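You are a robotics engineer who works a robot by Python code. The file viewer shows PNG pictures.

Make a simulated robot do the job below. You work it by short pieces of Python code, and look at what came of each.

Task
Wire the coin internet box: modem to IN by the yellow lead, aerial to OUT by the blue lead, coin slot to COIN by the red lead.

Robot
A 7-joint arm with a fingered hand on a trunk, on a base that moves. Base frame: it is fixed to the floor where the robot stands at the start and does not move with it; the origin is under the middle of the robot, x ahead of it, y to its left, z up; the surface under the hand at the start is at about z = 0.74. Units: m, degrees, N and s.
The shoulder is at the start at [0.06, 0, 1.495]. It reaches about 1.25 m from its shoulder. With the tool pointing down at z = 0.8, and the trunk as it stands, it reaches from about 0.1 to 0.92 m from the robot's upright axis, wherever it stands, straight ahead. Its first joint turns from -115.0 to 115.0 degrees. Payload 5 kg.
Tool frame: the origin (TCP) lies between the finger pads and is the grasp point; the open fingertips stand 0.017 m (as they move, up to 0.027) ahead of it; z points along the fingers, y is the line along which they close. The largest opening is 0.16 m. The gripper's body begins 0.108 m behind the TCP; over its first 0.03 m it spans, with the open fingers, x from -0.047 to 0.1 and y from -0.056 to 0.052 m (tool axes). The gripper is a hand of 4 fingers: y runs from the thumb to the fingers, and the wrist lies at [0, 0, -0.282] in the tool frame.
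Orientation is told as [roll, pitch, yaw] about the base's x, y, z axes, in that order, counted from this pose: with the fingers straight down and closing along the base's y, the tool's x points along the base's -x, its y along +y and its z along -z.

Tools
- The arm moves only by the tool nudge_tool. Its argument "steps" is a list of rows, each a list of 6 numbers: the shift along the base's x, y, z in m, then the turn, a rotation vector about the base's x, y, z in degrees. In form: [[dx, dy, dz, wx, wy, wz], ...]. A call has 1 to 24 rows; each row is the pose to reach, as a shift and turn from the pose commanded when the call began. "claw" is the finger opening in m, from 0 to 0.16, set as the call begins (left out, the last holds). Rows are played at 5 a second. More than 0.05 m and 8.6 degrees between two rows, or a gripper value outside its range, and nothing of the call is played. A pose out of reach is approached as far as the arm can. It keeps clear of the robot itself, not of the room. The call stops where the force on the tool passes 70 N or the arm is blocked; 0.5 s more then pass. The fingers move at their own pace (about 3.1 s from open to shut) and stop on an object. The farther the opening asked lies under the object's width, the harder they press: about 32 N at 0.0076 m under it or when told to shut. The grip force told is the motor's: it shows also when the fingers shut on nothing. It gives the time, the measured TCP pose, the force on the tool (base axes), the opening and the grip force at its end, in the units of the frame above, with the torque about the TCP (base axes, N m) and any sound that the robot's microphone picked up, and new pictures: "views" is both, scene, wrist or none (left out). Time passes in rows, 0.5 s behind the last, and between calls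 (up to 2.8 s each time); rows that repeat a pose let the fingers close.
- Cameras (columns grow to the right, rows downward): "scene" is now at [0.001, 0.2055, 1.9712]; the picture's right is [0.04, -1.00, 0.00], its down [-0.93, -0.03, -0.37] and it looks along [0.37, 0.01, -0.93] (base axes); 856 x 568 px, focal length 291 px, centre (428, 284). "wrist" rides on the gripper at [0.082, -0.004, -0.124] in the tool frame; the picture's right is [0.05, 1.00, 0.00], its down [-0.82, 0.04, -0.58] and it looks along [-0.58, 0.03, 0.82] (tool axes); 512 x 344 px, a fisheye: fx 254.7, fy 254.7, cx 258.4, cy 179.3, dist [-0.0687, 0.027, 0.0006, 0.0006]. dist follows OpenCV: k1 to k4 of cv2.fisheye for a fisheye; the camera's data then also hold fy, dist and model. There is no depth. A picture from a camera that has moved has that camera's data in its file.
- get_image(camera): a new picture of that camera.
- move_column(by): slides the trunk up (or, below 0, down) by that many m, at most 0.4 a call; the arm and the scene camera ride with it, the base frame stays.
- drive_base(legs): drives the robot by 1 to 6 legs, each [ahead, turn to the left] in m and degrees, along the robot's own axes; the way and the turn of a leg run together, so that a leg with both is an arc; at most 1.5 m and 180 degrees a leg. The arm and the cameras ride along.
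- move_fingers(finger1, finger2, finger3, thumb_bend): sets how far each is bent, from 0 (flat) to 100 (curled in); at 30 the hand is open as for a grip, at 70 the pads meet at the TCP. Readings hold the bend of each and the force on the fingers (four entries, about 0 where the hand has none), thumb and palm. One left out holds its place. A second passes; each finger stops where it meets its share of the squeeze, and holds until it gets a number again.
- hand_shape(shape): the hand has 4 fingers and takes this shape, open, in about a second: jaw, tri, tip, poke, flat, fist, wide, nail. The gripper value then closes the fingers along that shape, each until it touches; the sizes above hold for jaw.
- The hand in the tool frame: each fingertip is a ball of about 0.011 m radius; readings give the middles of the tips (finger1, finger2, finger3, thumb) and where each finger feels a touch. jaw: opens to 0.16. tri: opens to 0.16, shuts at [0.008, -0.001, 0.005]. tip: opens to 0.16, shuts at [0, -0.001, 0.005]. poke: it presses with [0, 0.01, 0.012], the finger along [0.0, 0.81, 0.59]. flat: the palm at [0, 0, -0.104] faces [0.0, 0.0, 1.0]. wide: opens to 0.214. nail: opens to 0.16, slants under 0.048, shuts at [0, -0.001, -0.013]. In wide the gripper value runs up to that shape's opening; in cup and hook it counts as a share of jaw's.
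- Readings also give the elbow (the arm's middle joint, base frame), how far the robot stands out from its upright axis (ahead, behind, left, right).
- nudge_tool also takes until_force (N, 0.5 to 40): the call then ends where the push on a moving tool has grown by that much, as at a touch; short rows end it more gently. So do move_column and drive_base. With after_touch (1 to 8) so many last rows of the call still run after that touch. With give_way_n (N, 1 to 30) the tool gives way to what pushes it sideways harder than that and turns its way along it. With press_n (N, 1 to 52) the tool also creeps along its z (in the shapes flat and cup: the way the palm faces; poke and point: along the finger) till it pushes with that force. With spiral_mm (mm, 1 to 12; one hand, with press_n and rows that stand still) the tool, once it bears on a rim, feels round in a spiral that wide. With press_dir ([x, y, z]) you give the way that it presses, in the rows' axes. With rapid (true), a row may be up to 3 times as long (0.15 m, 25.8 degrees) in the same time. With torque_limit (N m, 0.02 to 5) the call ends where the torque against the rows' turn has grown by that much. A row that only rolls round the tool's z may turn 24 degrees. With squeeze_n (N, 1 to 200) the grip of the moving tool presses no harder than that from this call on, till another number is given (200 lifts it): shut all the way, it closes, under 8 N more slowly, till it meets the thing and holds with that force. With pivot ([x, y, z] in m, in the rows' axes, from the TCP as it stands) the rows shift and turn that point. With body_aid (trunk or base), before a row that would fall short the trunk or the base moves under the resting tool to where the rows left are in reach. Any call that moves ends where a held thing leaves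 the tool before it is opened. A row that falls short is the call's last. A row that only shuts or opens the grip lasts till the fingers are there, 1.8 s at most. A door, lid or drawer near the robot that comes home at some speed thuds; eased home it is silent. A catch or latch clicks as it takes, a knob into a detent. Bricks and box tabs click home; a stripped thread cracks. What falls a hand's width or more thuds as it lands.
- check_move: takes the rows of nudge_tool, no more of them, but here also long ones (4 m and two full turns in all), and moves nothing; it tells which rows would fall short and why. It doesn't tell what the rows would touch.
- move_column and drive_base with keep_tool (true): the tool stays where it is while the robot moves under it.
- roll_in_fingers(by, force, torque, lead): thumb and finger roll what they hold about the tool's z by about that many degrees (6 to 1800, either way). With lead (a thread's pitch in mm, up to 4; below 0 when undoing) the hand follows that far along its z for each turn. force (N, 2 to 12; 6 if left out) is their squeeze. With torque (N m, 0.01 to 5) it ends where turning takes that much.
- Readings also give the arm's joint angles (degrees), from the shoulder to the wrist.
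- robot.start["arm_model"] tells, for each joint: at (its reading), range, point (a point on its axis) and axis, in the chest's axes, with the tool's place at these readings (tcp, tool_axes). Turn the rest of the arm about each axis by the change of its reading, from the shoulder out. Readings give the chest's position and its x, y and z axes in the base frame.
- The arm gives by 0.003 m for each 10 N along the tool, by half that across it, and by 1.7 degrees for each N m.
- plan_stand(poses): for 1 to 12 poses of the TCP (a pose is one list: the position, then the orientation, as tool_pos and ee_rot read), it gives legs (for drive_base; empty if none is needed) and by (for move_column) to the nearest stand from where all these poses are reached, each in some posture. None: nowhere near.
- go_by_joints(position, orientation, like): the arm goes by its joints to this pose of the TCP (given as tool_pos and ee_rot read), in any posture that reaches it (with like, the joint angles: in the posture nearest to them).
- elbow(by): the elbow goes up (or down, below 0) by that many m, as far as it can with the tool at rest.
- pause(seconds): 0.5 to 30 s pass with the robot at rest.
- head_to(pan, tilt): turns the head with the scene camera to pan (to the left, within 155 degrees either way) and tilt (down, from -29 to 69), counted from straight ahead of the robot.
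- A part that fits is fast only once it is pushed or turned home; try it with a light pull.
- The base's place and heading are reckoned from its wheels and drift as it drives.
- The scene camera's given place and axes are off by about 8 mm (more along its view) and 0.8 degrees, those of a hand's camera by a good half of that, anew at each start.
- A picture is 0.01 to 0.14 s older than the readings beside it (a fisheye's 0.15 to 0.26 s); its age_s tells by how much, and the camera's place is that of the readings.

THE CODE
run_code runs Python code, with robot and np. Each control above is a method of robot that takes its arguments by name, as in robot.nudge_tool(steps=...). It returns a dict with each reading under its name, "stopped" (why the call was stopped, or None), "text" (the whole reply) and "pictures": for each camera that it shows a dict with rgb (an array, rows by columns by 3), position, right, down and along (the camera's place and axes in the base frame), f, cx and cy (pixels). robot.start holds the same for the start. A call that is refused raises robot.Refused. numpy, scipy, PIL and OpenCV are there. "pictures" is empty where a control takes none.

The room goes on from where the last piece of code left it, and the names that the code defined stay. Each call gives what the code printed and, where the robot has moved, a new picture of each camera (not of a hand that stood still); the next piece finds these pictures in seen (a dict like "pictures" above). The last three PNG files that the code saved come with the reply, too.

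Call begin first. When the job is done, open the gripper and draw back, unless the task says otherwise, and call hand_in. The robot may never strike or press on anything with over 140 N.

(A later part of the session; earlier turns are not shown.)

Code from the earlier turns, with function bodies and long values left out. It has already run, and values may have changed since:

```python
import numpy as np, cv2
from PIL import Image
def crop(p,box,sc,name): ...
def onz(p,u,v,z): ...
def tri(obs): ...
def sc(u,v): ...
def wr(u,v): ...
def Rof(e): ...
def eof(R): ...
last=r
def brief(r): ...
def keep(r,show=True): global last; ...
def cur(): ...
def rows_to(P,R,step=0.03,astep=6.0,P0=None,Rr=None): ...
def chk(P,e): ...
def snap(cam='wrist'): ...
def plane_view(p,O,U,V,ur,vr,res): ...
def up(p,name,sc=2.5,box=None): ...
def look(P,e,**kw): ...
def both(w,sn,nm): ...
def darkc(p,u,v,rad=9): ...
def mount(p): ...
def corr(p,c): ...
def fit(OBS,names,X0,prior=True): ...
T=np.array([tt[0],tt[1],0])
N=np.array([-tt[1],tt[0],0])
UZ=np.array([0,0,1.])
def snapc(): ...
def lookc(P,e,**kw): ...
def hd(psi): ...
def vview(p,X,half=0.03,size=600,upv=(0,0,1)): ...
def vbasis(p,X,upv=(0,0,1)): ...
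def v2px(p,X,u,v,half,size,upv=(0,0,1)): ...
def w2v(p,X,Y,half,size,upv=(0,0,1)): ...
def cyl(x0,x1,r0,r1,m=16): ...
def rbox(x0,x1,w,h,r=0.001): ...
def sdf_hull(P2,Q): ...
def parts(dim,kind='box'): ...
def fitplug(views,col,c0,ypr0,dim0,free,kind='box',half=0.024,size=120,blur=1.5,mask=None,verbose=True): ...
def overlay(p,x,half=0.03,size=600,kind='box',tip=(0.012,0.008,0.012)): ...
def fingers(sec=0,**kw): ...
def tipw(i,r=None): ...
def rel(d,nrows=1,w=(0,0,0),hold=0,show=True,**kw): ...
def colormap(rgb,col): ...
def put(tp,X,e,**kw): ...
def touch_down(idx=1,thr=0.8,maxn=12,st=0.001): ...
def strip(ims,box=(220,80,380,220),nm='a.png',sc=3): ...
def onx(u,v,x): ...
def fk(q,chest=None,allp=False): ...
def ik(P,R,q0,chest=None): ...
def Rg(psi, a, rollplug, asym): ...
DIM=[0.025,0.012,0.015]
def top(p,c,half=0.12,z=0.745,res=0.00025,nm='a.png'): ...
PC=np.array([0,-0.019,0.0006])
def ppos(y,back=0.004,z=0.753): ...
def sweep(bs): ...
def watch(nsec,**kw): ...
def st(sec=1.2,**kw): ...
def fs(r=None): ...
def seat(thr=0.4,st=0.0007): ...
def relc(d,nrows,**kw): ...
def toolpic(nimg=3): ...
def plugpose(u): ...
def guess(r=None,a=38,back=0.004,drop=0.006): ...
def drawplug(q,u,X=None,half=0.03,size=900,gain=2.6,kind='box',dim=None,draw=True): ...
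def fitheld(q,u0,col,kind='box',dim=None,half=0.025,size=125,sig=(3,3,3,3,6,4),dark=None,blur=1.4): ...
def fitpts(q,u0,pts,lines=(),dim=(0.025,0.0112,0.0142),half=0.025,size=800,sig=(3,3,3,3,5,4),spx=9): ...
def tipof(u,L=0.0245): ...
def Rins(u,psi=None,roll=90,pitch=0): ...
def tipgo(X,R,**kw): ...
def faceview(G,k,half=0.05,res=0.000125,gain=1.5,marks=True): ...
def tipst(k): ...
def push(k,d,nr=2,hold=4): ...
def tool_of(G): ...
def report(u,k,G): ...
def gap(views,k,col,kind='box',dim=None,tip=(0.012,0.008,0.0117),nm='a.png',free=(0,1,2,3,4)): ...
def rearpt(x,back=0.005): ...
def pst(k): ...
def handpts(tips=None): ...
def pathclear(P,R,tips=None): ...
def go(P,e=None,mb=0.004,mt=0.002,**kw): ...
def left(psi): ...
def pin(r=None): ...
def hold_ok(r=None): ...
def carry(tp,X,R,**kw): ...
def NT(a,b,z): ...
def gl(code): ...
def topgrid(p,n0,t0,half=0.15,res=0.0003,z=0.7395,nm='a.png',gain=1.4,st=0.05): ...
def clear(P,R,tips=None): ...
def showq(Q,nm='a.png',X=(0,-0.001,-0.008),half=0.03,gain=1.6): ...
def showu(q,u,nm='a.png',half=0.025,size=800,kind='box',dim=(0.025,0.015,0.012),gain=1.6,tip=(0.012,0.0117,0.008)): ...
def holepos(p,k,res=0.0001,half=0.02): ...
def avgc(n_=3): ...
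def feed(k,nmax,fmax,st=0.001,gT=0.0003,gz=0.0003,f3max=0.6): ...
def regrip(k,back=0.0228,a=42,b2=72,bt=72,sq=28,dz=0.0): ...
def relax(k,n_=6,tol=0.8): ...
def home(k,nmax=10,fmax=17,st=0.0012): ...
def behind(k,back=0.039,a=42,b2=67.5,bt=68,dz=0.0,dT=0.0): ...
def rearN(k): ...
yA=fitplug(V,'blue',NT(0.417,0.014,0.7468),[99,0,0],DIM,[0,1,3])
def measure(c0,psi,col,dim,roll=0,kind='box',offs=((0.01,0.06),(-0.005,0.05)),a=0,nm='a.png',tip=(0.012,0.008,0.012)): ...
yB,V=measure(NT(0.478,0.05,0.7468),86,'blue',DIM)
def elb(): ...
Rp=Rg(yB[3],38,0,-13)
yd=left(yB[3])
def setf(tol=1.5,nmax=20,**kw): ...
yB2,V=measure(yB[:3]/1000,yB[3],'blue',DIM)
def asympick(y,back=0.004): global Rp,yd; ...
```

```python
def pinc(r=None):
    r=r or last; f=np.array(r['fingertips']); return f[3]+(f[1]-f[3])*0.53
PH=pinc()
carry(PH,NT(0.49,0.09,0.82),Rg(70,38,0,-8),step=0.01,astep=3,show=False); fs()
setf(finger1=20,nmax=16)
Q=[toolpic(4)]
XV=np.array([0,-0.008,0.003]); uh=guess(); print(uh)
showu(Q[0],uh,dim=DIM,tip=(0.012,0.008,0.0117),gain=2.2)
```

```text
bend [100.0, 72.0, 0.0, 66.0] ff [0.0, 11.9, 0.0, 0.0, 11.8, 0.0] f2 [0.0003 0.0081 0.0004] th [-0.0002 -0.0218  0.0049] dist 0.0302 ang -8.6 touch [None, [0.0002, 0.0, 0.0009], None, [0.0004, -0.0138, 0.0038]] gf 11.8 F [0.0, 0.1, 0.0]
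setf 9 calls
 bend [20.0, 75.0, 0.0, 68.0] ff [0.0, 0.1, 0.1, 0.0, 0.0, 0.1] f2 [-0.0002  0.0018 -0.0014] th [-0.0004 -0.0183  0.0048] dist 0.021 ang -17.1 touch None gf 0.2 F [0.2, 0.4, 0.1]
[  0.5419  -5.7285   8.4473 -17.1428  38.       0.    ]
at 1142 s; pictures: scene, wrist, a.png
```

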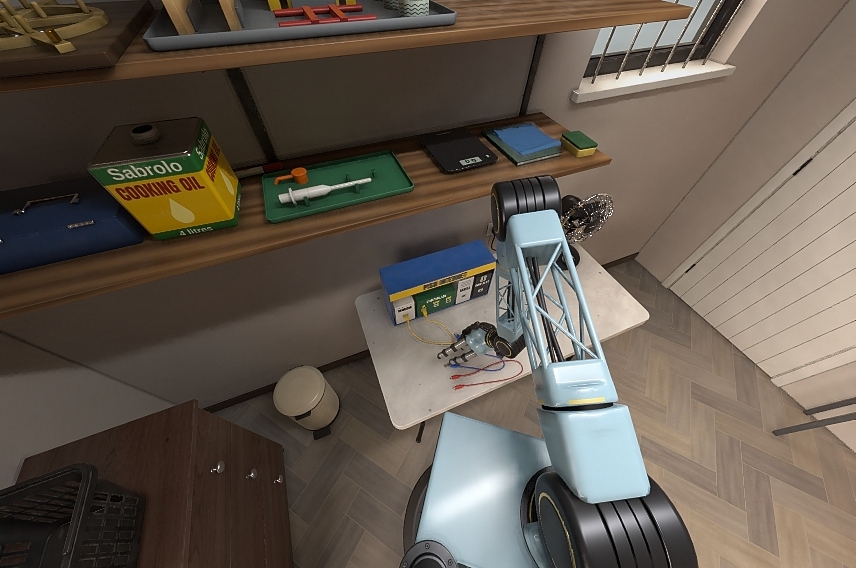

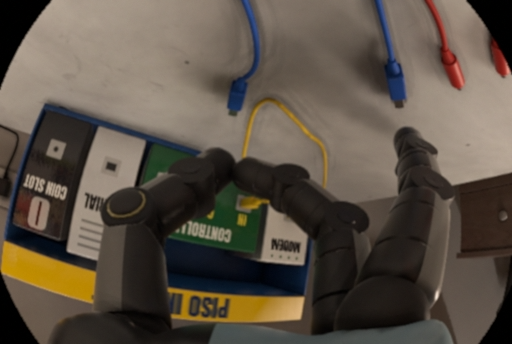

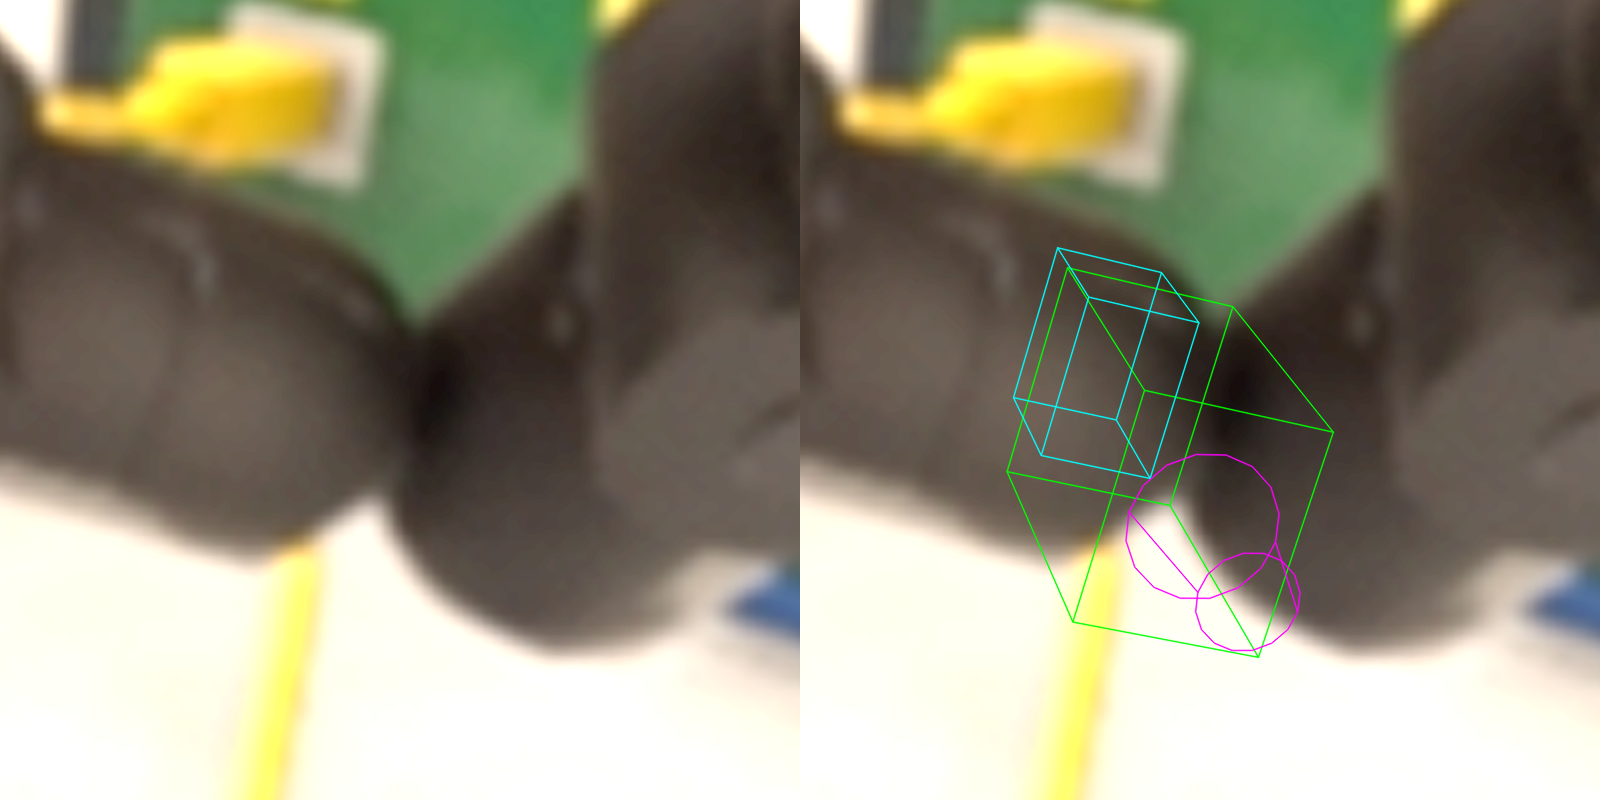

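```python
p=snapc(); X=onz(p,237,97,0.746); X2=onz(p,234,113,0.746); print(X,X@N,X@T,np.degrees(np.arctan2(*(X2-X)[1::-1])))
setf(finger1=10,finger2=45,thumb_bend=50,nmax=5)
yB,V=measure(X,62,'blue',DIM,nm='a.png')
yB1=fitplug(V,'blue',[X[0],X[1],0.7453],[yB[3],0,90],DIM,[0,1,3])
Image.fromarray(np.hstack([overlay(p,yB1,size=600) for p in V])).save('b.png')
```

```text
[0.4663 0.2476 0.746 ] 0.5204566557200463 0.0887320606280407 58.080349058997285
setf 3 calls
 bend [10.0, 45.0, 0.0, 50.0] ff [0.0, 0.1, 0.1, 0.0, 0.0, 0.0] f2 [-0.0002  0.0607  0.0068] th [-0.0003 -0.0516  0.0046] dist 0.1123 ang 1.1 touch None gf 0.0 F [0.1, 0.0, 0.3]
fit c [463.6415 244.5479 746.    ] ypr [56.7502  0.      0.    ] dim [25. 12. 15.] rms 0.143404356681866
fit c [464.0521 245.5373 745.3   ] ypr [56.9268  0.     90.    ] dim [25. 12. 15.] rms 0.2463735109304897
at 1149 s; pictures: scene, wrist, a.png, b.png
```

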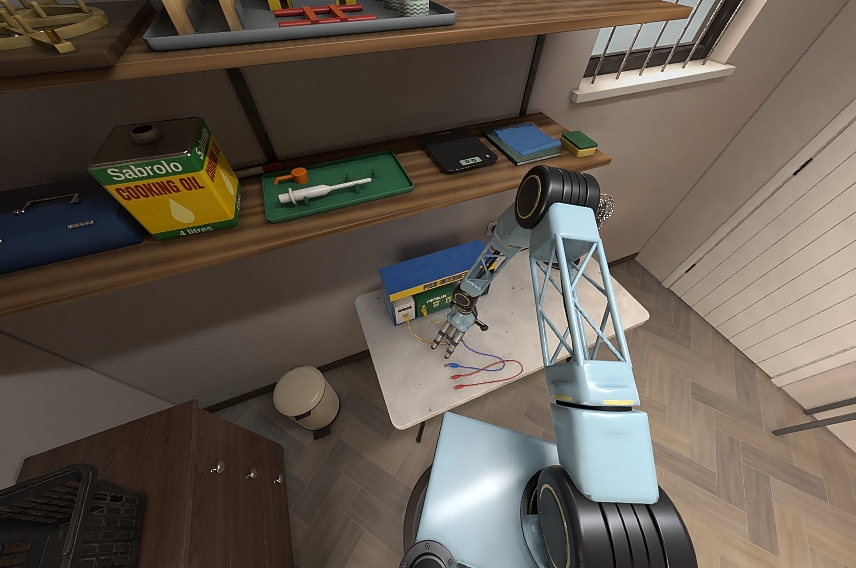

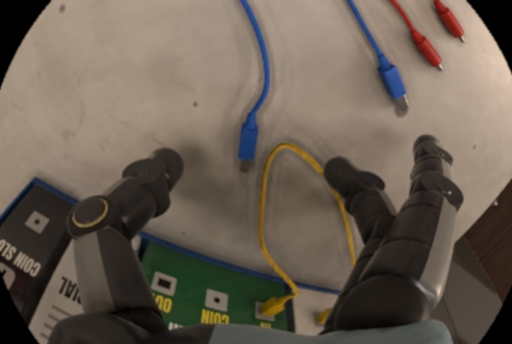

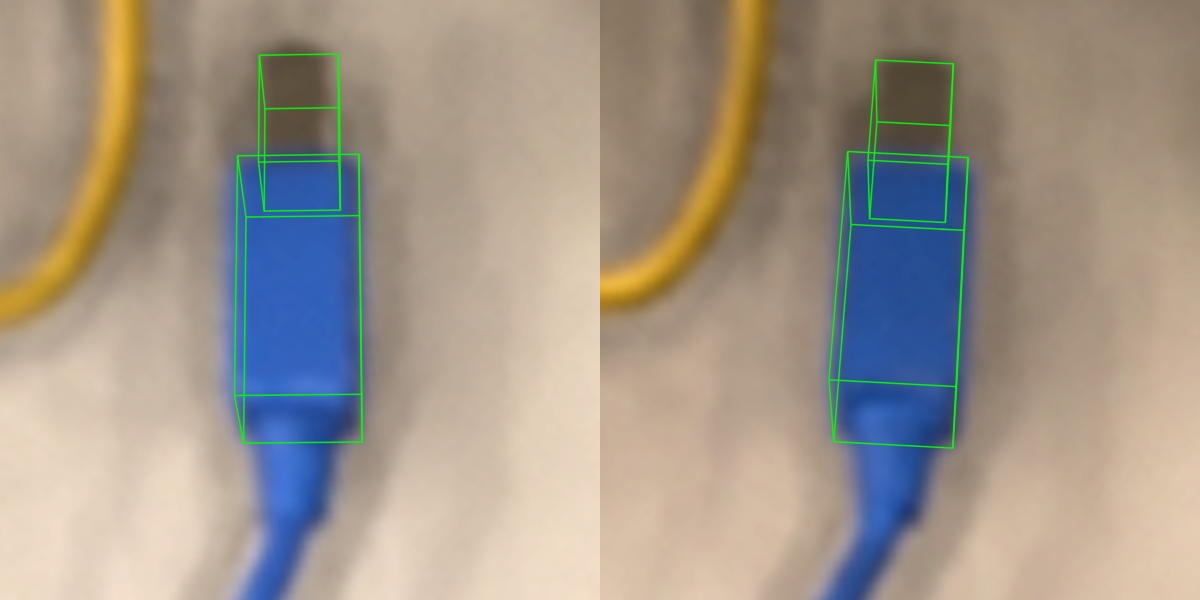

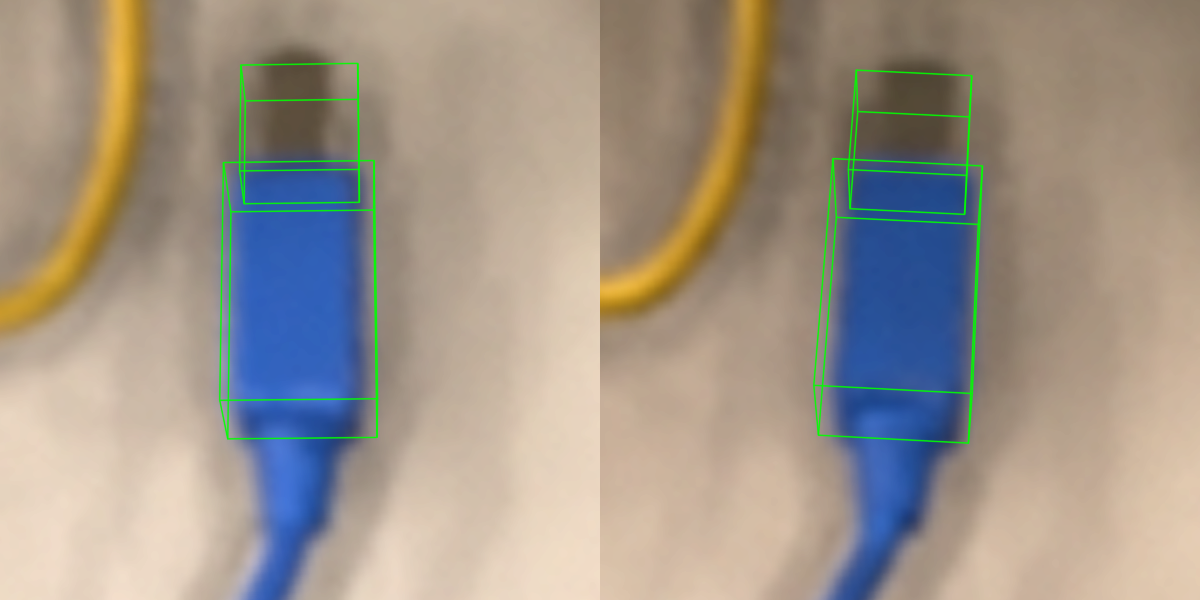

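```python
yB=fitplug(V,'blue',[yB[0]/1000,yB[1]/1000,0.7468],[yB[3],0,0],DIM,[0,1,3])
rel([0,0,0.02],2,show=False)
yA,VA=measure(yA[:3]/1000,95,'blue',DIM,nm='a.png')
rel([0,0,0.03],2,show=False)
asympick(yB)
```

```text
fit c [463.4388 244.1937 746.8   ] ypr [56.7673  0.      0.    ] dim [25. 12. 15.] rms 0.14150898569633721
fit c [339.2748 239.6424 746.8   ] ypr [100.6881   0.       0.    ] dim [25. 12. 15.] rms 0.1953976206574
setf 9 calls
 bend [100.0, 76.0, 0.0, 54.0] ff [0.0, 0.0, 0.0, 0.0, 0.0, 0.0] f2 [-0.0004 -0.002  -0.003 ] th [ 0.     -0.0441  0.0042] dist 0.0427 ang -9.7 touch None gf 0.1 F [0.6, -0.3, 0.1]
elbow N,T,z 0.435 -0.048 1.417 joints [-39.3, 78.9, -16.0, 119.8, -14.3, -60.0, -88.4]
None
 bend [100.0, 76.0, 0.0, 54.0] ff [0.0, 0.0, 0.0, 0.1, 0.0, 0.0] f2 [-0.0004 -0.002  -0.003 ] th [ 0.     -0.0441  0.0042] dist 0.0427 ang -9.7 touch None gf 0.1 F [0.7, 0.5, -0.1]
 bend [100.0, 76.0, 0.0, 54.0] ff [0.0, 0.0, 0.0, 0.0, 0.7, 0.0] f2 [-0.0004 -0.002  -0.003 ] th [ 0.     -0.0441  0.0042] dist 0.0427 ang -9.7 touch [None, None, None, [0.0082, -0.0499, 0.0181]] gf 0.7 F [0.5, -1.5, 0.2]
[array([0.4468, 0.25  , 0.7525]), array([0.4814, 0.2251, 0.7544])] [463.4388 244.1937 746.8   ]
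bend [100.0, 76.0, 0.0, 59.0] ff [0.1, 4.8, 0.1, 0.0, 8.5, 0.0] tips [[0.0295, -0.0251, -0.0523], [-0.0001, -0.0019, -0.0036], [-0.0307, 0.1269, -0.0154], [0.0, -0.0329, 0.0028]] w 0.0496 gf 6.9
 bend [100.0, 76.0, 0.0, 59.0] ff [0.1, 4.8, 0.1, 0.0, 8.5, 0.0] f2 [-0.0001 -0.0019 -0.0036] th [ 0.     -0.0329  0.0028] dist 0.0317 ang -11.7 touch [None, [-0.0004, -0.0099, -0.0014], None, [0.0032, -0.0278, 0.0092]] gf 6.9 F [-0.8, 0.7, 3.3]
      [array([0.446 , 0.2497, 0.7551]), array([0.4721, 0.2319, 0.7559])]
at 1179 s; pictures: scene, wrist, a.png
```

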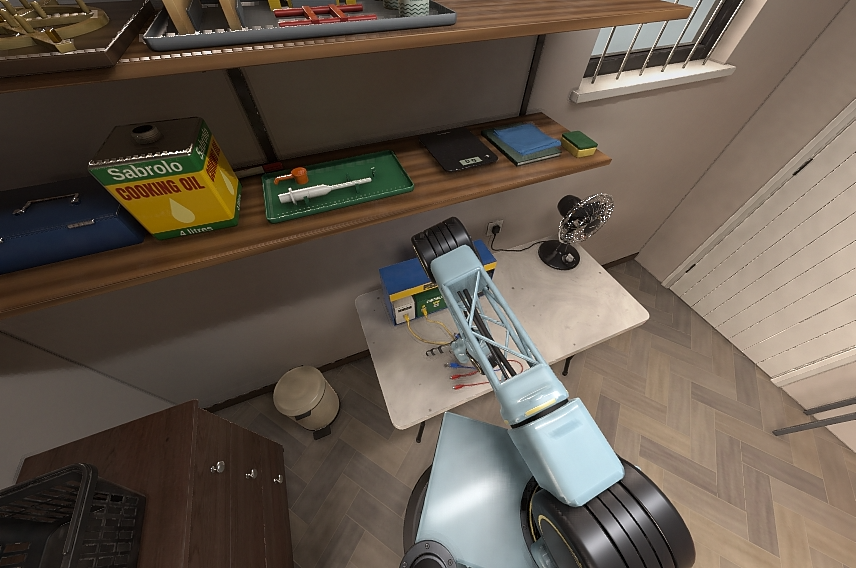

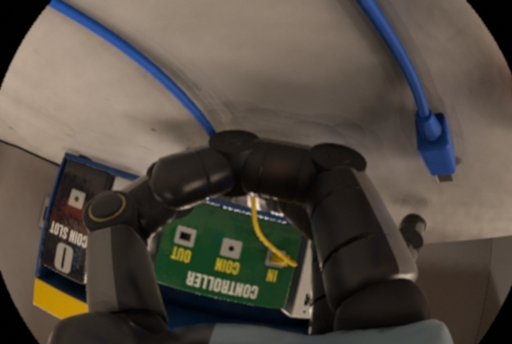

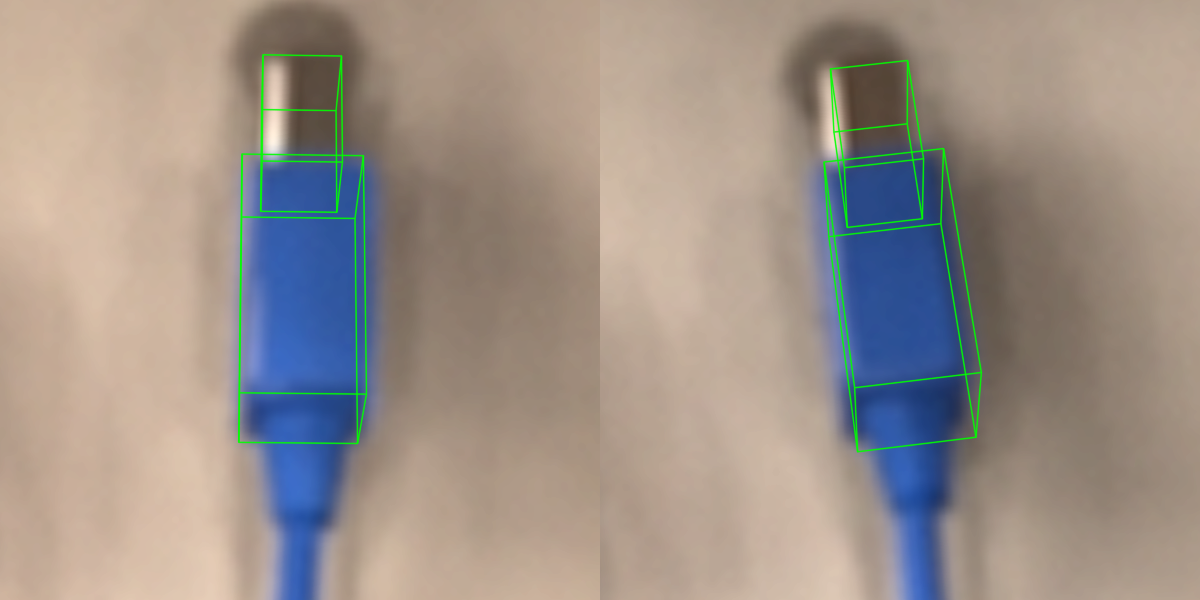

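```python
P,R=cur(); cB=R.T@(yB[:3]/1000-P); print('plug centre in tool',cB, 'pinch',pinc())
cB[1]=pinc()[1]+ (cB[2]-pinc()[2])*np.tan(np.radians(13)); print(cB)
relc(UZ*0.008,4,show=False,mt=-0.005); relc(UZ*0.022,4,show=False)
assert hold_ok()
Rq=Rg(yA[3],38,0,-13); XA=yA[:3]/1000; XA[2]=0.777
carry(cB,XA,Rq,step=0.012,astep=4,show=False); fs(); elb()
XA[2]=0.766; carry(cB,XA,Rq,step=0.004,show=False)
for i in range(12):
    rel([0,0,-0.001],hold=2,show=False); P,R=cur(); print(round((P+R@cB)[2],4),last.get('mean force'),end=' '); fs()
    if (P+R@cB)[2]<0.7565 or last['contact_force'][2]>7 or not hold_ok(): break
```

```text
plug centre in tool [ 0.0012 -0.0168  0.0098] pinch [-0.0001 -0.0165 -0.0006]
[ 0.0012 -0.0141  0.0098]
 bend [100.0, 75.0, 0.0, 62.0] ff [0.0, 3.6, 0.0, 0.0, 3.6, 0.0] f2 [ 0.0004  0.     -0.0021] th [ 0.0003 -0.0319  0.0062] dist 0.033 ang -14.6 touch [None, [0.0001, -0.0083, 0.0012], None, [0.0, -0.0206, 0.0031]] gf 3.8 F [-0.7, 0.2, -0.9]
 bend [100.0, 76.0, 0.0, 59.0] ff [0.1, 1.5, 0.1, 0.0, 1.5, 0.0] f2 [-0.0004  0.     -0.0026] th [-0.0008 -0.0341  0.0039] dist 0.0347 ang -10.8 touch [None, [-0.0001, -0.0097, -0.0013], None, [0.0002, -0.0226, 0.0016]] gf 1.8 F [0.4, -0.1, -0.2]
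 bend [100.0, 76.0, 0.0, 59.0] ff [0.0, 3.6, 0.0, 0.0, 3.6, 0.1] f2 [-0.0001 -0.0019 -0.0029] th [ 0.0002 -0.0325  0.0026] dist 0.0311 ang -10.2 touch [None, [0.0004, -0.0096, -0.0009], None, [0.0, -0.0235, 0.0011]] gf 4.2 F [-0.5, -0.1, -0.3]
elbow N,T,z 0.434 -0.06 1.382 joints [-41.2, 83.5, -26.9, 124.3, -48.4, -77.2, -106.7]
0.7657 [0.31, 0.18, -0.34]  bend [100.0, 76.0, 0.0, 59.0] ff [0.0, 3.6, 0.0, 0.1, 3.7, 0.0] f2 [-0.0001 -0.0019 -0.0029] th [ 0.0002 -0.0325  0.0026] dist 0.0311 ang -10.2 touch [None, [0.0008, -0.0096, -0.0005], None, [0.0002, -0.0227, 0.0014]] gf 3.9 F [-0.2, 0.0, -0.6]
0.764 [-0.4, 0.04, 0.09]  bend [100.0, 76.0, 0.0, 59.0] ff [0.0, 3.6, 0.0, 0.0, 3.7, 0.1] f2 [-0.0001 -0.0019 -0.0029] th [ 0.0002 -0.0325  0.0026] dist 0.0311 ang -10.2 touch [None, [-0.0003, -0.0103, -0.0015], None, [0.0001, -0.0227, 0.0004]] gf 3.5 F [0.8, -0.9, 0.4]
0.7629 [0.23, -0.3, -0.06]  bend [100.0, 76.0, 0.0, 59.0] ff [0.0, 3.6, 0.0, 0.0, 3.8, 0.0] f2 [-0.0001 -0.0019 -0.0029] th [ 0.0002 -0.0325  0.0026] dist 0.0311 ang -10.2 touch [None, [0.0001, -0.0099, -0.001], None, [0.0006, -0.0233, 0.0012]] gf 3.5 F [-0.1, -0.8, 0.5]
0.7613 [0.36, 0.39, -0.25]  bend [100.0, 76.0, 0.0, 59.0] ff [0.1, 3.6, 0.1, 0.0, 3.7, 0.0] f2 [-0.0001 -0.0019 -0.0029] th [ 0.0002 -0.0325  0.0026] dist 0.0311 ang -10.2 touch [None, [0.0, -0.0104, -0.0016], None, [0.0003, -0.0234, 0.0009]] gf 3.5 F [0.1, 0.4, 0.0]
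0.7613 [0.2, 0.27, -0.09]  bend [100.0, 76.0, 0.0, 59.0] ff [0.0, 3.6, 0.0, 0.1, 3.7, 0.1] f2 [-0.0001 -0.0019 -0.0029] th [ 0.0002 -0.0325  0.0026] dist 0.0311 ang -10.2 touch [None, [0.0002, -0.0097, -0.0012], None, [-0.0003, -0.0227, 0.0005]] gf 3.5 F [-0.8, 0.3, 0.6]
0.7602 [0.22, -0.5, 0.1]  bend [100.0, 76.0, 0.0, 59.0] ff [0.0, 3.8, 0.0, 0.0, 3.7, 0.0] f2 [-0.0001 -0.0019 -0.0029] th [ 0.0002 -0.0325  0.0026] dist 0.0311 ang -10.2 touch [None, [-0.0002, -0.0106, -0.0005], None, [0.0002, -0.0229, 0.0006]] gf 4.0 F [-0.6, -0.6, -0.2]
0.7598 [-0.22, 1.02, 1.81]  bend [100.0, 76.0, 0.0, 59.0] ff [0.0, 4.0, 0.0, 0.0, 4.0, 0.0] f2 [-0.0001 -0.0019 -0.0029] th [ 0.0002 -0.0325  0.0026] dist 0.0311 ang -10.2 touch [None, [0.0, -0.0101, -0.0011], None, [0.0003, -0.0232, 0.0004]] gf 3.8 F [-0.2, 0.5, 1.4]
0.7585 [-0.17, 0.3, 3.15]  bend [100.0, 76.0, 0.0, 60.0] ff [0.1, 1.8, 0.1, 0.0, 1.8, 0.0] f2 [ 0.0003 -0.0015 -0.0018] th [ 0.0003 -0.0335  0.005 ] dist 0.0327 ang -12.0 touch [None, [0.0001, -0.0097, 0.0005], None, [-0.0005, -0.0227, 0.0023]] gf 1.5 F [0.0, -0.4, 0.9]
0.7582 [-0.1, 0.15, 1.21]  bend [100.0, 76.0, 0.0, 59.0] ff [0.0, 0.2, 0.1, 0.0, 0.1, 0.0] f2 [-0.0002 -0.0019 -0.0043] th [ 0.0001 -0.0344  0.0052] dist 0.0339 ang -16.3 touch None gf 0.4 F [0.0, -0.4, 0.2]
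at 1192 s; pictures: scene, wrist
```

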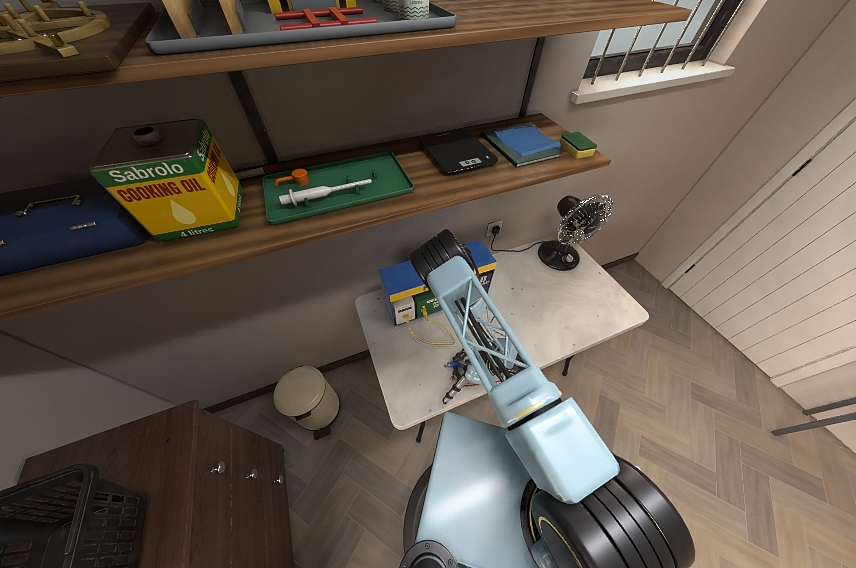

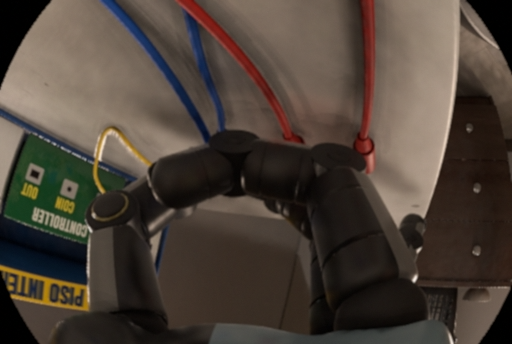

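```python
rel([0,0,-0.003],3,hold=2,show=False); P,R=cur(); print(round((P+R@cB)[2],4),last.get('mean force'),[tipw(i) for i in (1,3)]); fs()
fingers(0.5,thumb_bend=61); fs()
fingers(0.5,thumb_bend=63); fs(); print([tipw(i) for i in (1,3)])
```

```text
0.7527 [-0.04, 0.13, 0.87] [array([0.324 , 0.234 , 0.7604]), array([0.3541, 0.2379, 0.761 ])]
 bend [100.0, 76.0, 0.0, 61.0] ff [0.0, 2.8, 0.0, 0.0, 3.0, 0.0] f2 [-0.0004 -0.001  -0.0019] th [ 0.0005 -0.0308  0.0036] dist 0.0303 ang -10.5 touch [None, [-0.0004, -0.0081, 0.0003], None, [0.0, -0.0213, 0.002]] gf 2.6 F [-0.2, 1.3, -1.1]
bend [100.0, 75.0, 0.0, 61.0] ff [0.0, 1.6, 0.0, 0.0, 1.6, 0.0] tips [[0.0295, -0.0251, -0.0523], [-0.0002, -0.001, -0.0018], [-0.0307, 0.1269, -0.0154], [-0.0011, -0.0305, 0.0039]] w 0.0498 gf 2.2
 bend [100.0, 75.0, 0.0, 61.0] ff [0.0, 1.6, 0.0, 0.0, 1.6, 0.0] f2 [-0.0002 -0.001  -0.0018] th [-0.0011 -0.0305  0.0039] dist 0.0301 ang -10.9 touch [None, [0.0006, -0.0076, -0.0008], None, [-0.0002, -0.0208, 0.0025]] gf 2.2 F [-0.4, -0.2, -0.3]
bend [100.0, 75.0, 0.0, 64.0] ff [0.1, 8.0, 0.0, 0.1, 9.6, 0.0] tips [[0.0295, -0.0251, -0.0523], [-0.0003, 0.001, -0.0006], [-0.0307, 0.1269, -0.0154], [0.0009, -0.0266, 0.0046]] w 0.0502 gf 9.0
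 bend [100.0, 75.0, 0.0, 64.0] ff [0.1, 8.0, 0.0, 0.1, 9.6, 0.0] f2 [-0.0003  0.001  -0.0006] th [ 0.0009 -0.0266  0.0046] dist 0.0281 ang -10.7 touch [None, [-0.0012, -0.005, 0.0019], None, [-0.0005, -0.0183, 0.0048]] gf 9.0 F [0.5, -1.1, 2.7]
[array([0.3239, 0.2334, 0.7602]), array([0.3518, 0.2369, 0.7604])]
at 1196 s; pictures: scene, wrist
```

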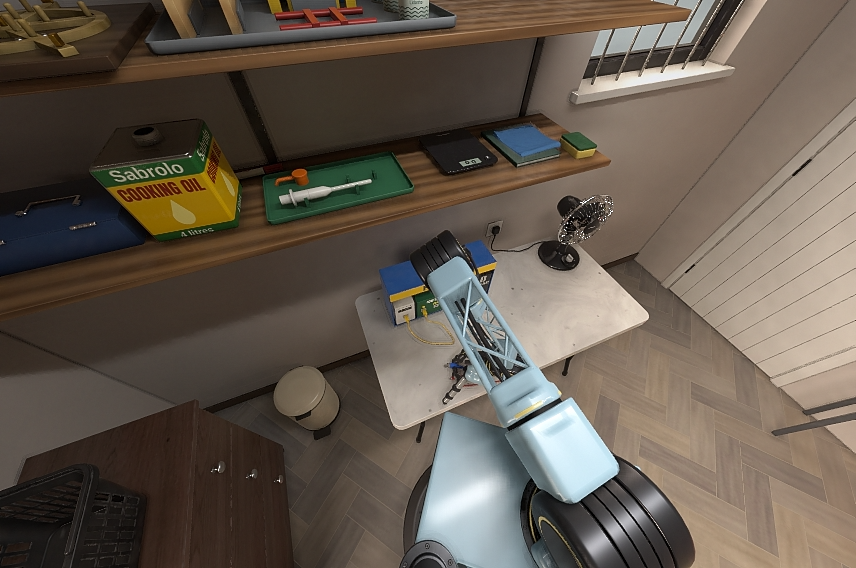

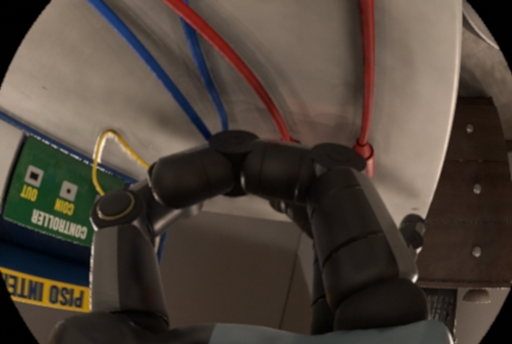

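```python
relc(UZ*0.006,4,show=False,mt=-0.005); keep(robot.pause(seconds=0.5),False); fs()
relc(UZ*0.015,4,show=False); keep(robot.pause(seconds=0.5),False); fs()
S=snap('scene'); crop(S,(400,320,540,420),8,'a.png')
```

```text
bend [100.0, 74.0, 0.0, 64.0] ff [0.0, 8.4, 0.0, 0.0, 8.6, 0.1] f2 [-0.0009  0.002  -0.0017] th [ 0.0009 -0.0266  0.0046] dist 0.0293 ang -12.4 touch [None, [-0.0008, -0.0047, 0.0018], None, [-0.0006, -0.0168, 0.0044]] gf 8.1 F [-0.2, -0.5, -0.2]
 bend [100.0, 74.0, 0.0, 64.0] ff [0.0, 8.4, 0.0, 0.0, 8.6, 0.1] f2 [-0.0009  0.002  -0.0017] th [ 0.0009 -0.0266  0.0046] dist 0.0293 ang -12.4 touch [None, [-0.0007, -0.0044, 0.0021], None, [-0.0004, -0.0167, 0.004]] gf 8.5 F [0.6, 0.0, -0.3]
 bend [100.0, 74.0, 0.0, 64.0] ff [0.0, 8.4, 0.1, 0.0, 8.7, 0.0] f2 [-0.0009  0.002  -0.0017] th [ 0.0009 -0.0266  0.0046] dist 0.0293 ang -12.4 touch [None, [-0.001, -0.0042, 0.002], None, [0.0004, -0.0163, 0.0043]] gf 9.3 F [-0.5, 1.0, -0.4]
 bend [100.0, 74.0, 0.0, 64.0] ff [0.1, 8.5, 0.1, 0.0, 8.6, 0.0] f2 [-0.0009  0.002  -0.0017] th [ 0.0009 -0.0266  0.0046] dist 0.0293 ang -12.4 touch [None, [-0.0009, -0.0042, 0.0015], None, [-0.0002, -0.0168, 0.0039]] gf 9.0 F [0.4, 0.0, -0.2]
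at 1200 s; pictures: scene, wrist, a.png
```

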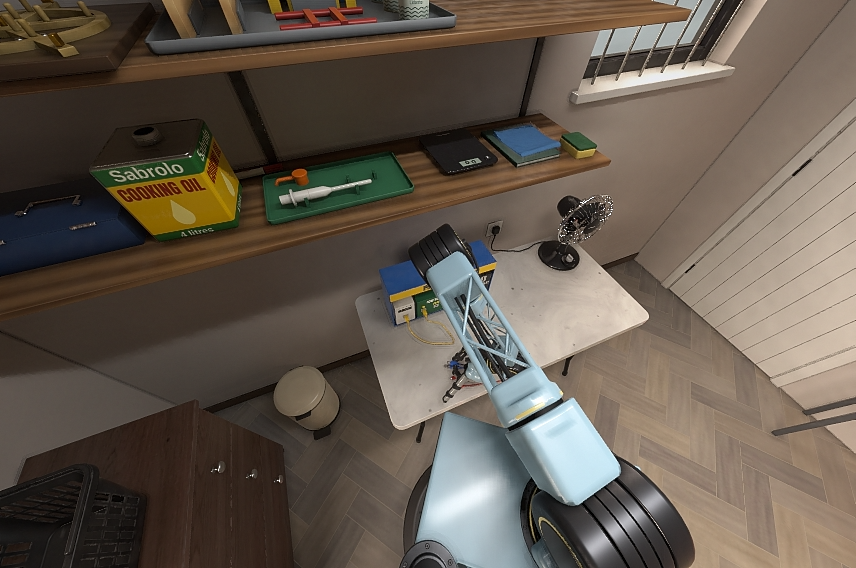

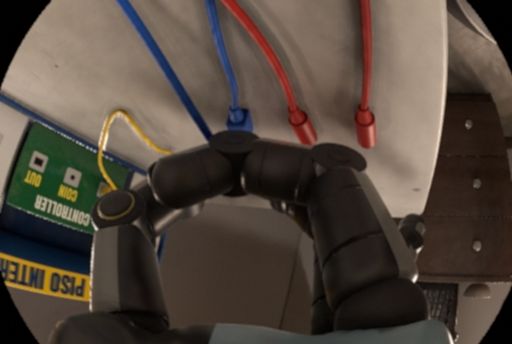

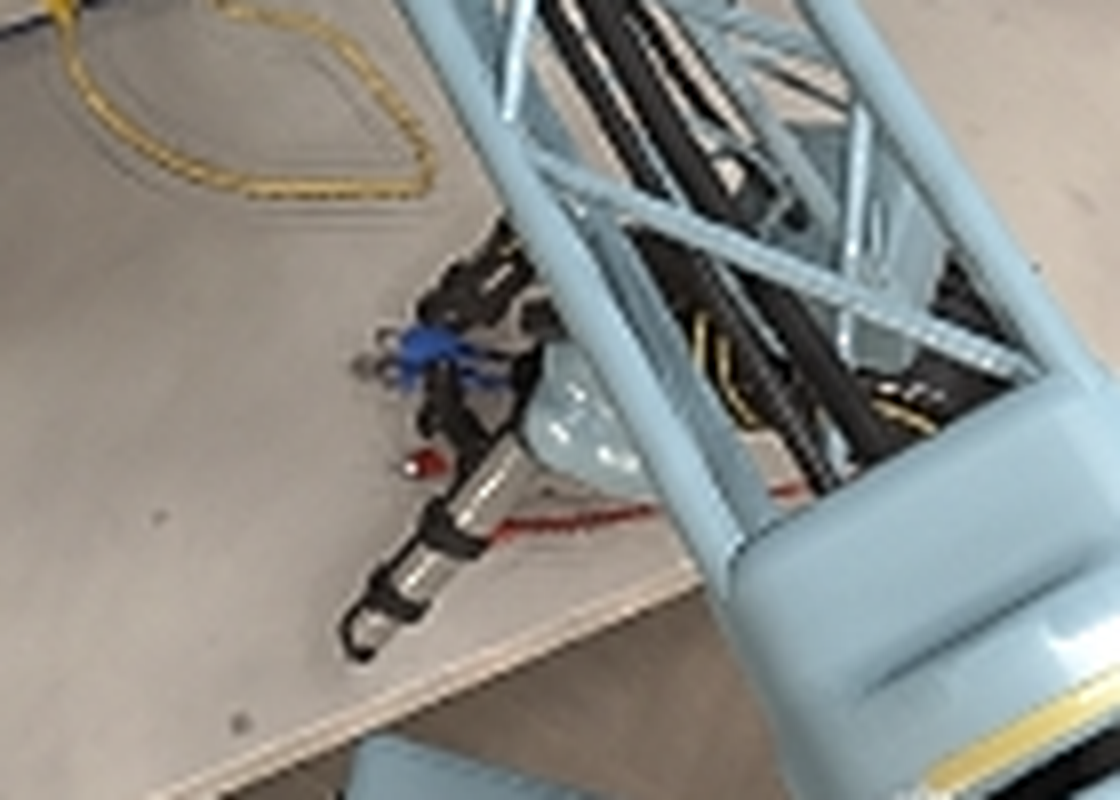

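```python
PH=pinc()
carry(PH,NT(0.50,0.13,0.795),Rg(65,36,0,-6),step=0.012,astep=4,show=False); fs()
def movef(stop=3.0,nmax=20,**kw):
    idx={'finger1':0,'finger2':1,'finger3':2,'thumb_bend':3}
    for i in range(nmax):
        r=robot.move_fingers(**kw); keep(r,False); fs()
        if all(abs(r['bend'][idx[k]]-v)<=1.5 for k,v in kw.items()): return True
        if min(r['finger forces'][1],r['finger forces'][4])<stop: print('weak hold'); return False
movef(finger1=20)
Q=[toolpic(4)]
uh=guess(drop=0.0); print(uh)
showu(Q[0],uh,dim=DIM,tip=(0.012,0.008,0.0117),gain=2.2)
```

```text
bend [100.0, 74.0, 0.0, 64.0] ff [0.0, 8.4, 0.0, 0.1, 8.6, 0.0] f2 [-0.0009  0.002  -0.0017] th [ 0.0009 -0.0266  0.0046] dist 0.0293 ang -12.4 touch [None, [-0.0012, -0.0031, 0.0015], None, [0.0001, -0.0172, 0.0038]] gf 8.4 F [0.1, -0.7, -0.1]
 bend [90.0, 75.0, 0.0, 63.0] ff [0.0, 7.2, 0.0, 0.0, 7.2, 0.1] f2 [-0.0001  0.001  -0.0025] th [ 0.0006 -0.0281  0.0042] dist 0.0299 ang -13.0 touch [None, [-0.0014, -0.005, 0.0008], None, [-0.0004, -0.0187, 0.0029]] gf 7.5 F [-0.5, -0.3, 0.7]
 bend [80.0, 74.0, 0.0, 64.0] ff [0.0, 6.0, 0.1, 0.0, 5.1, 0.1] f2 [-0.0001  0.0018  0.001 ] th [ 0.0008 -0.0275  0.0049] dist 0.0296 ang -7.6 touch [None, [-0.0002, -0.0038, 0.0001], None, [-0.0001, -0.0169, 0.0049]] gf 5.4 F [-0.9, 0.3, -0.3]
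 bend [73.0, 75.0, 0.0, 63.0] ff [0.0, 6.8, 0.0, 0.0, 5.8, 0.0] f2 [-0.0006  0.0003 -0.0016] th [ 0.0007 -0.0287  0.0046] dist 0.0297 ang -12.1 touch [None, [0.001, -0.0059, -0.0005], None, [-0.0015, -0.0195, 0.0021]] gf 6.2 F [-0.4, -0.7, -0.8]
 bend [60.0, 75.0, 0.0, 63.0] ff [0.1, 8.1, 0.1, 0.0, 8.2, 0.0] f2 [-0.0003  0.0015 -0.0029] th [-0.0004 -0.0271  0.0044] dist 0.0295 ang -14.3 touch [None, [0.0019, -0.0035, -0.001], None, [-0.0016, -0.0184, 0.0019]] gf 7.7 F [0.4, -1.0, -0.4]
 bend [48.0, 75.0, 0.0, 63.0] ff [0.0, 7.9, 0.0, 0.1, 8.0, 0.1] f2 [-0.0003  0.0004 -0.0024] th [ 0.0002 -0.0282  0.0045] dist 0.0294 ang -13.6 touch [None, [0.0011, -0.0047, -0.0004], None, [-0.0012, -0.0179, 0.0031]] gf 7.3 F [0.2, 0.4, -0.8]
 bend [44.0, 75.0, 0.0, 62.0] ff [0.0, 8.4, 0.1, 0.1, 8.4, 0.0] f2 [-0.0003  0.0004 -0.0024] th [-0.0001 -0.0269  0.0037] dist 0.028 ang -12.6 touch [None, [0.001, -0.0044, -0.0012], None, [-0.0013, -0.0181, 0.0021]] gf 8.5 F [0.5, 1.2, -0.5]
 bend [40.0, 75.0, 0.0, 63.0] ff [0.0, 6.4, 0.0, 0.0, 6.4, 0.1] f2 [-0.0001  0.0004 -0.0011] th [ 0.0003 -0.028   0.0049] dist 0.029 ang -11.9 touch [None, [0.0013, -0.0045, -0.0001], None, [-0.001, -0.0179, 0.0029]] gf 6.6 F [0.2, 0.7, 0.5]
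 bend [37.0, 75.0, 0.0, 63.0] ff [0.0, 7.8, 0.0, 0.0, 7.7, 0.0] f2 [ 0.0001  0.0013 -0.0014] th [ 0.     -0.0284  0.0037] dist 0.0301 ang -9.7 touch [None, [0.0007, -0.0053, -0.0015], None, [-0.0005, -0.0178, 0.0019]] gf 7.6 F [0.0, 0.6, 0.5]
 bend [33.0, 75.0, 0.0, 62.0] ff [0.0, 7.2, 0.1, 0.0, 7.2, 0.1] f2 [-0.0002 -0.0006 -0.0017] th [ 0.0004 -0.0291  0.0048] dist 0.0292 ang -12.8 touch [None, [0.0015, -0.0063, -0.0003], None, [-0.0009, -0.0192, 0.0016]] gf 7.3 F [0.6, -1.0, -0.1]
 bend [30.0, 75.0, 0.0, 63.0] ff [0.0, 7.2, 0.0, 0.0, 7.3, 0.0] f2 [-0.0003  0.0013 -0.0015] th [ 0.0005 -0.0274  0.0043] dist 0.0293 ang -11.4 touch [None, [0.0011, -0.0053, 0.0004], None, [-0.0007, -0.0188, 0.0023]] gf 7.8 F [0.0, -0.3, -0.2]
 bend [23.0, 75.0, 0.0, 64.0] ff [0.1, 8.5, 0.0, 0.1, 8.6, 0.0] f2 [-0.0003  0.0013 -0.0015] th [ 0.0003 -0.0265  0.0047] dist 0.0285 ang -12.6 touch [None, [-0.0004, -0.0052, 0.0002], None, [-0.0006, -0.0182, 0.0027]] gf 8.6 F [0.3, -0.1, -0.5]
 bend [20.0, 75.0, 0.0, 63.0] ff [0.0, 3.6, 0.0, 0.1, 3.6, 0.0] f2 [-0.0003  0.0013 -0.0015] th [ 0.0001 -0.029   0.0042] dist 0.0308 ang -10.7 touch [None, [-0.0008, -0.0065, 0.0005], None, [-0.0011, -0.0187, 0.0032]] gf 3.6 F [-0.4, 0.3, 0.4]
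[ -3.152  -12.7887   3.6562 -10.6539  38.       0.    ]
at 1216 s; pictures: scene, wrist, a.png
```

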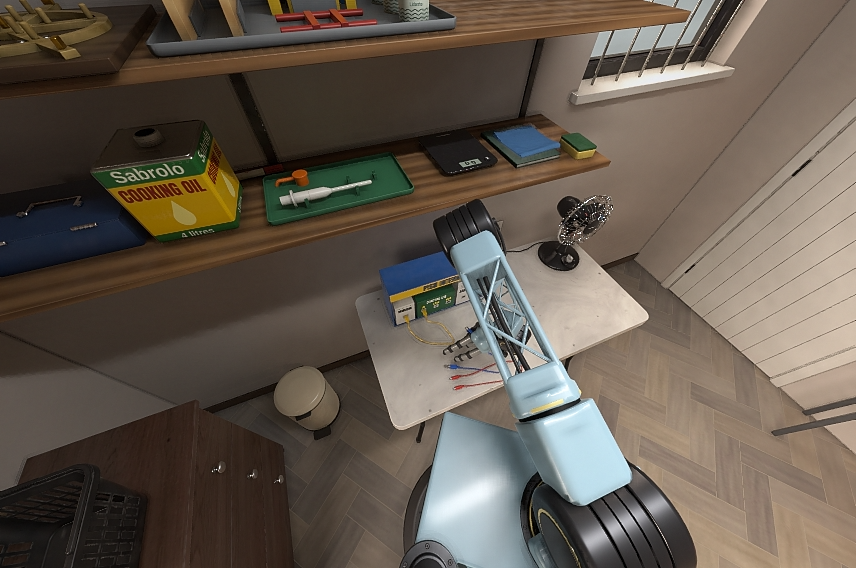

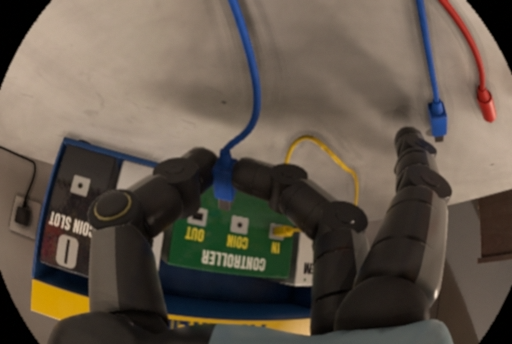

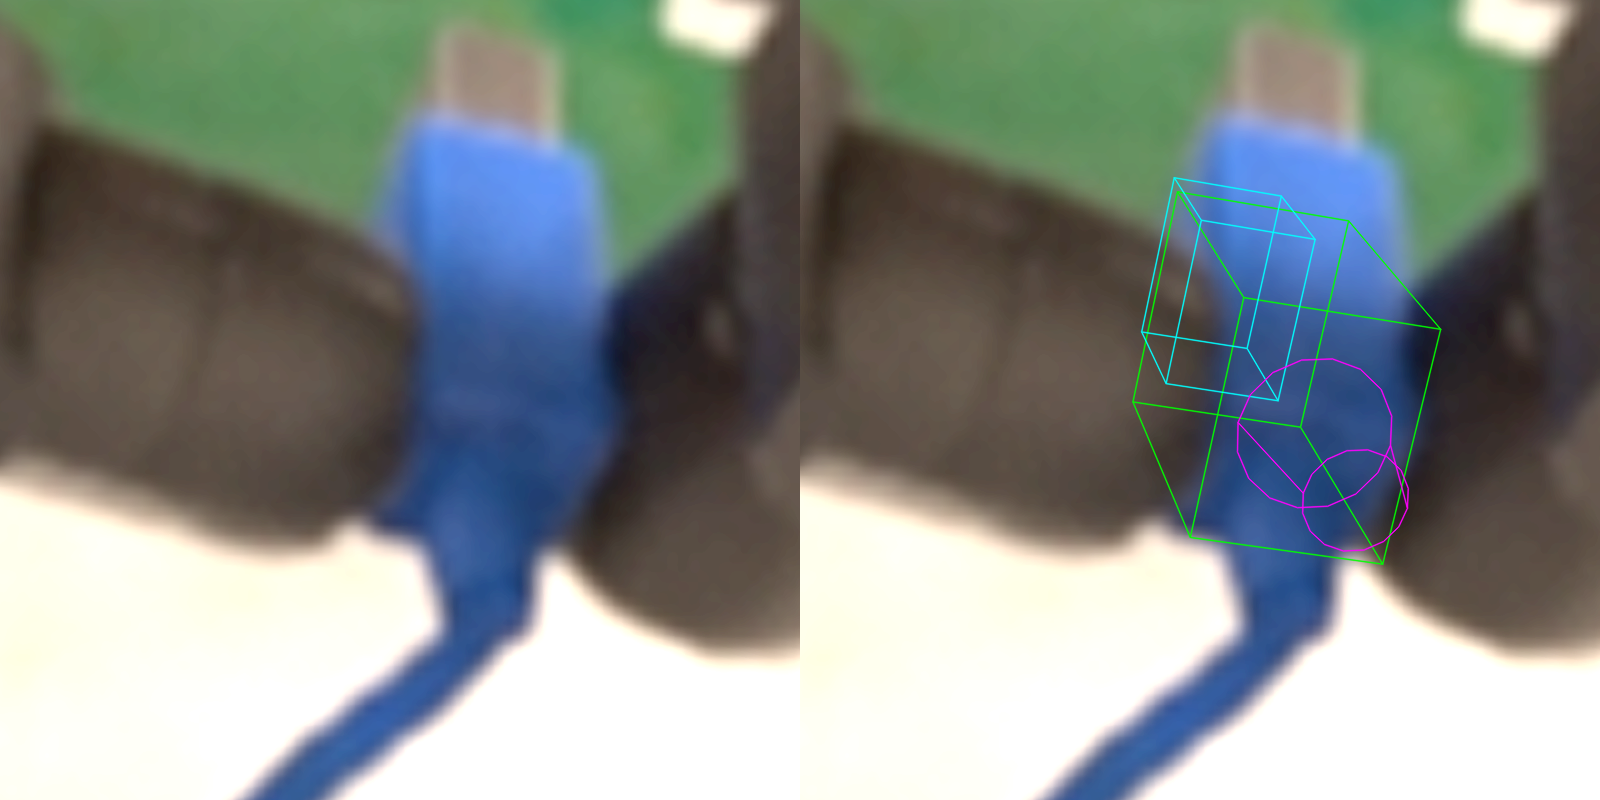

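```python
NS=(0.025,0.0112,0.0142)
u0=np.array([-5,-13,2,-12,14,0.])
pts=[('fTL',(425,122)),('fTR',(588,158)),('rTR',(620,415)),('rBL',(367,520)),('boot',(487,620)),((0.0245,0.0035,0.0055),(450,24)),((0.0245,-0.0035,0.0055),(553,50))]
uh=fitpts(Q[0],u0,pts,dim=NS,half=0.025,size=800,sig=(5,1.5,4,5,15,5),spx=8)
showu(Q[0],uh,dim=DIM,tip=(0.012,0.008,0.0117),gain=2.2)
c_,R_=plugpose(uh); print('pinch in plug frame',R_.T@(pinc()-c_))
fingers(0.5,thumb_bend=64.5); fs()
```

```text
held [ -6.4308 -13.4196   4.6836 -13.3108  10.4354  -3.3694] sd [1.7106 0.3577 2.3086 2.1975 1.3967 0.7558] res [ 0.8 -1.3  0.4 -0.8 -0.8  0.4 -0.3  1.6  0.4 -0.6  0.2  0.5 -0.9  0.3 -0.3 -0.3  0.7 -0.3 -0.2 -0.7]
pinch in plug frame [-0.0069  0.0009  0.0021]
bend [20.0, 74.0, 0.0, 64.0] ff [0.1, 9.9, 0.0, 0.0, 9.8, 0.1] tips [[0.0303, 0.1038, -0.001], [0.0007, 0.0044, -0.0003], [-0.0307, 0.1269, -0.0154], [-0.0002, -0.024, 0.0042]] w 0.1165 gf 10.1
 bend [20.0, 74.0, 0.0, 64.0] ff [0.1, 9.9, 0.0, 0.0, 9.8, 0.1] f2 [ 0.0007  0.0044 -0.0003] th [-0.0002 -0.024   0.0042] dist 0.0288 ang -9.0 touch [None, [-0.0001, -0.0011, -0.0002], None, [-0.0007, -0.0146, 0.0026]] gf 10.1 F [-0.3, 1.6, 0.3]
at 1217 s; pictures: scene, wrist, a.png
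```

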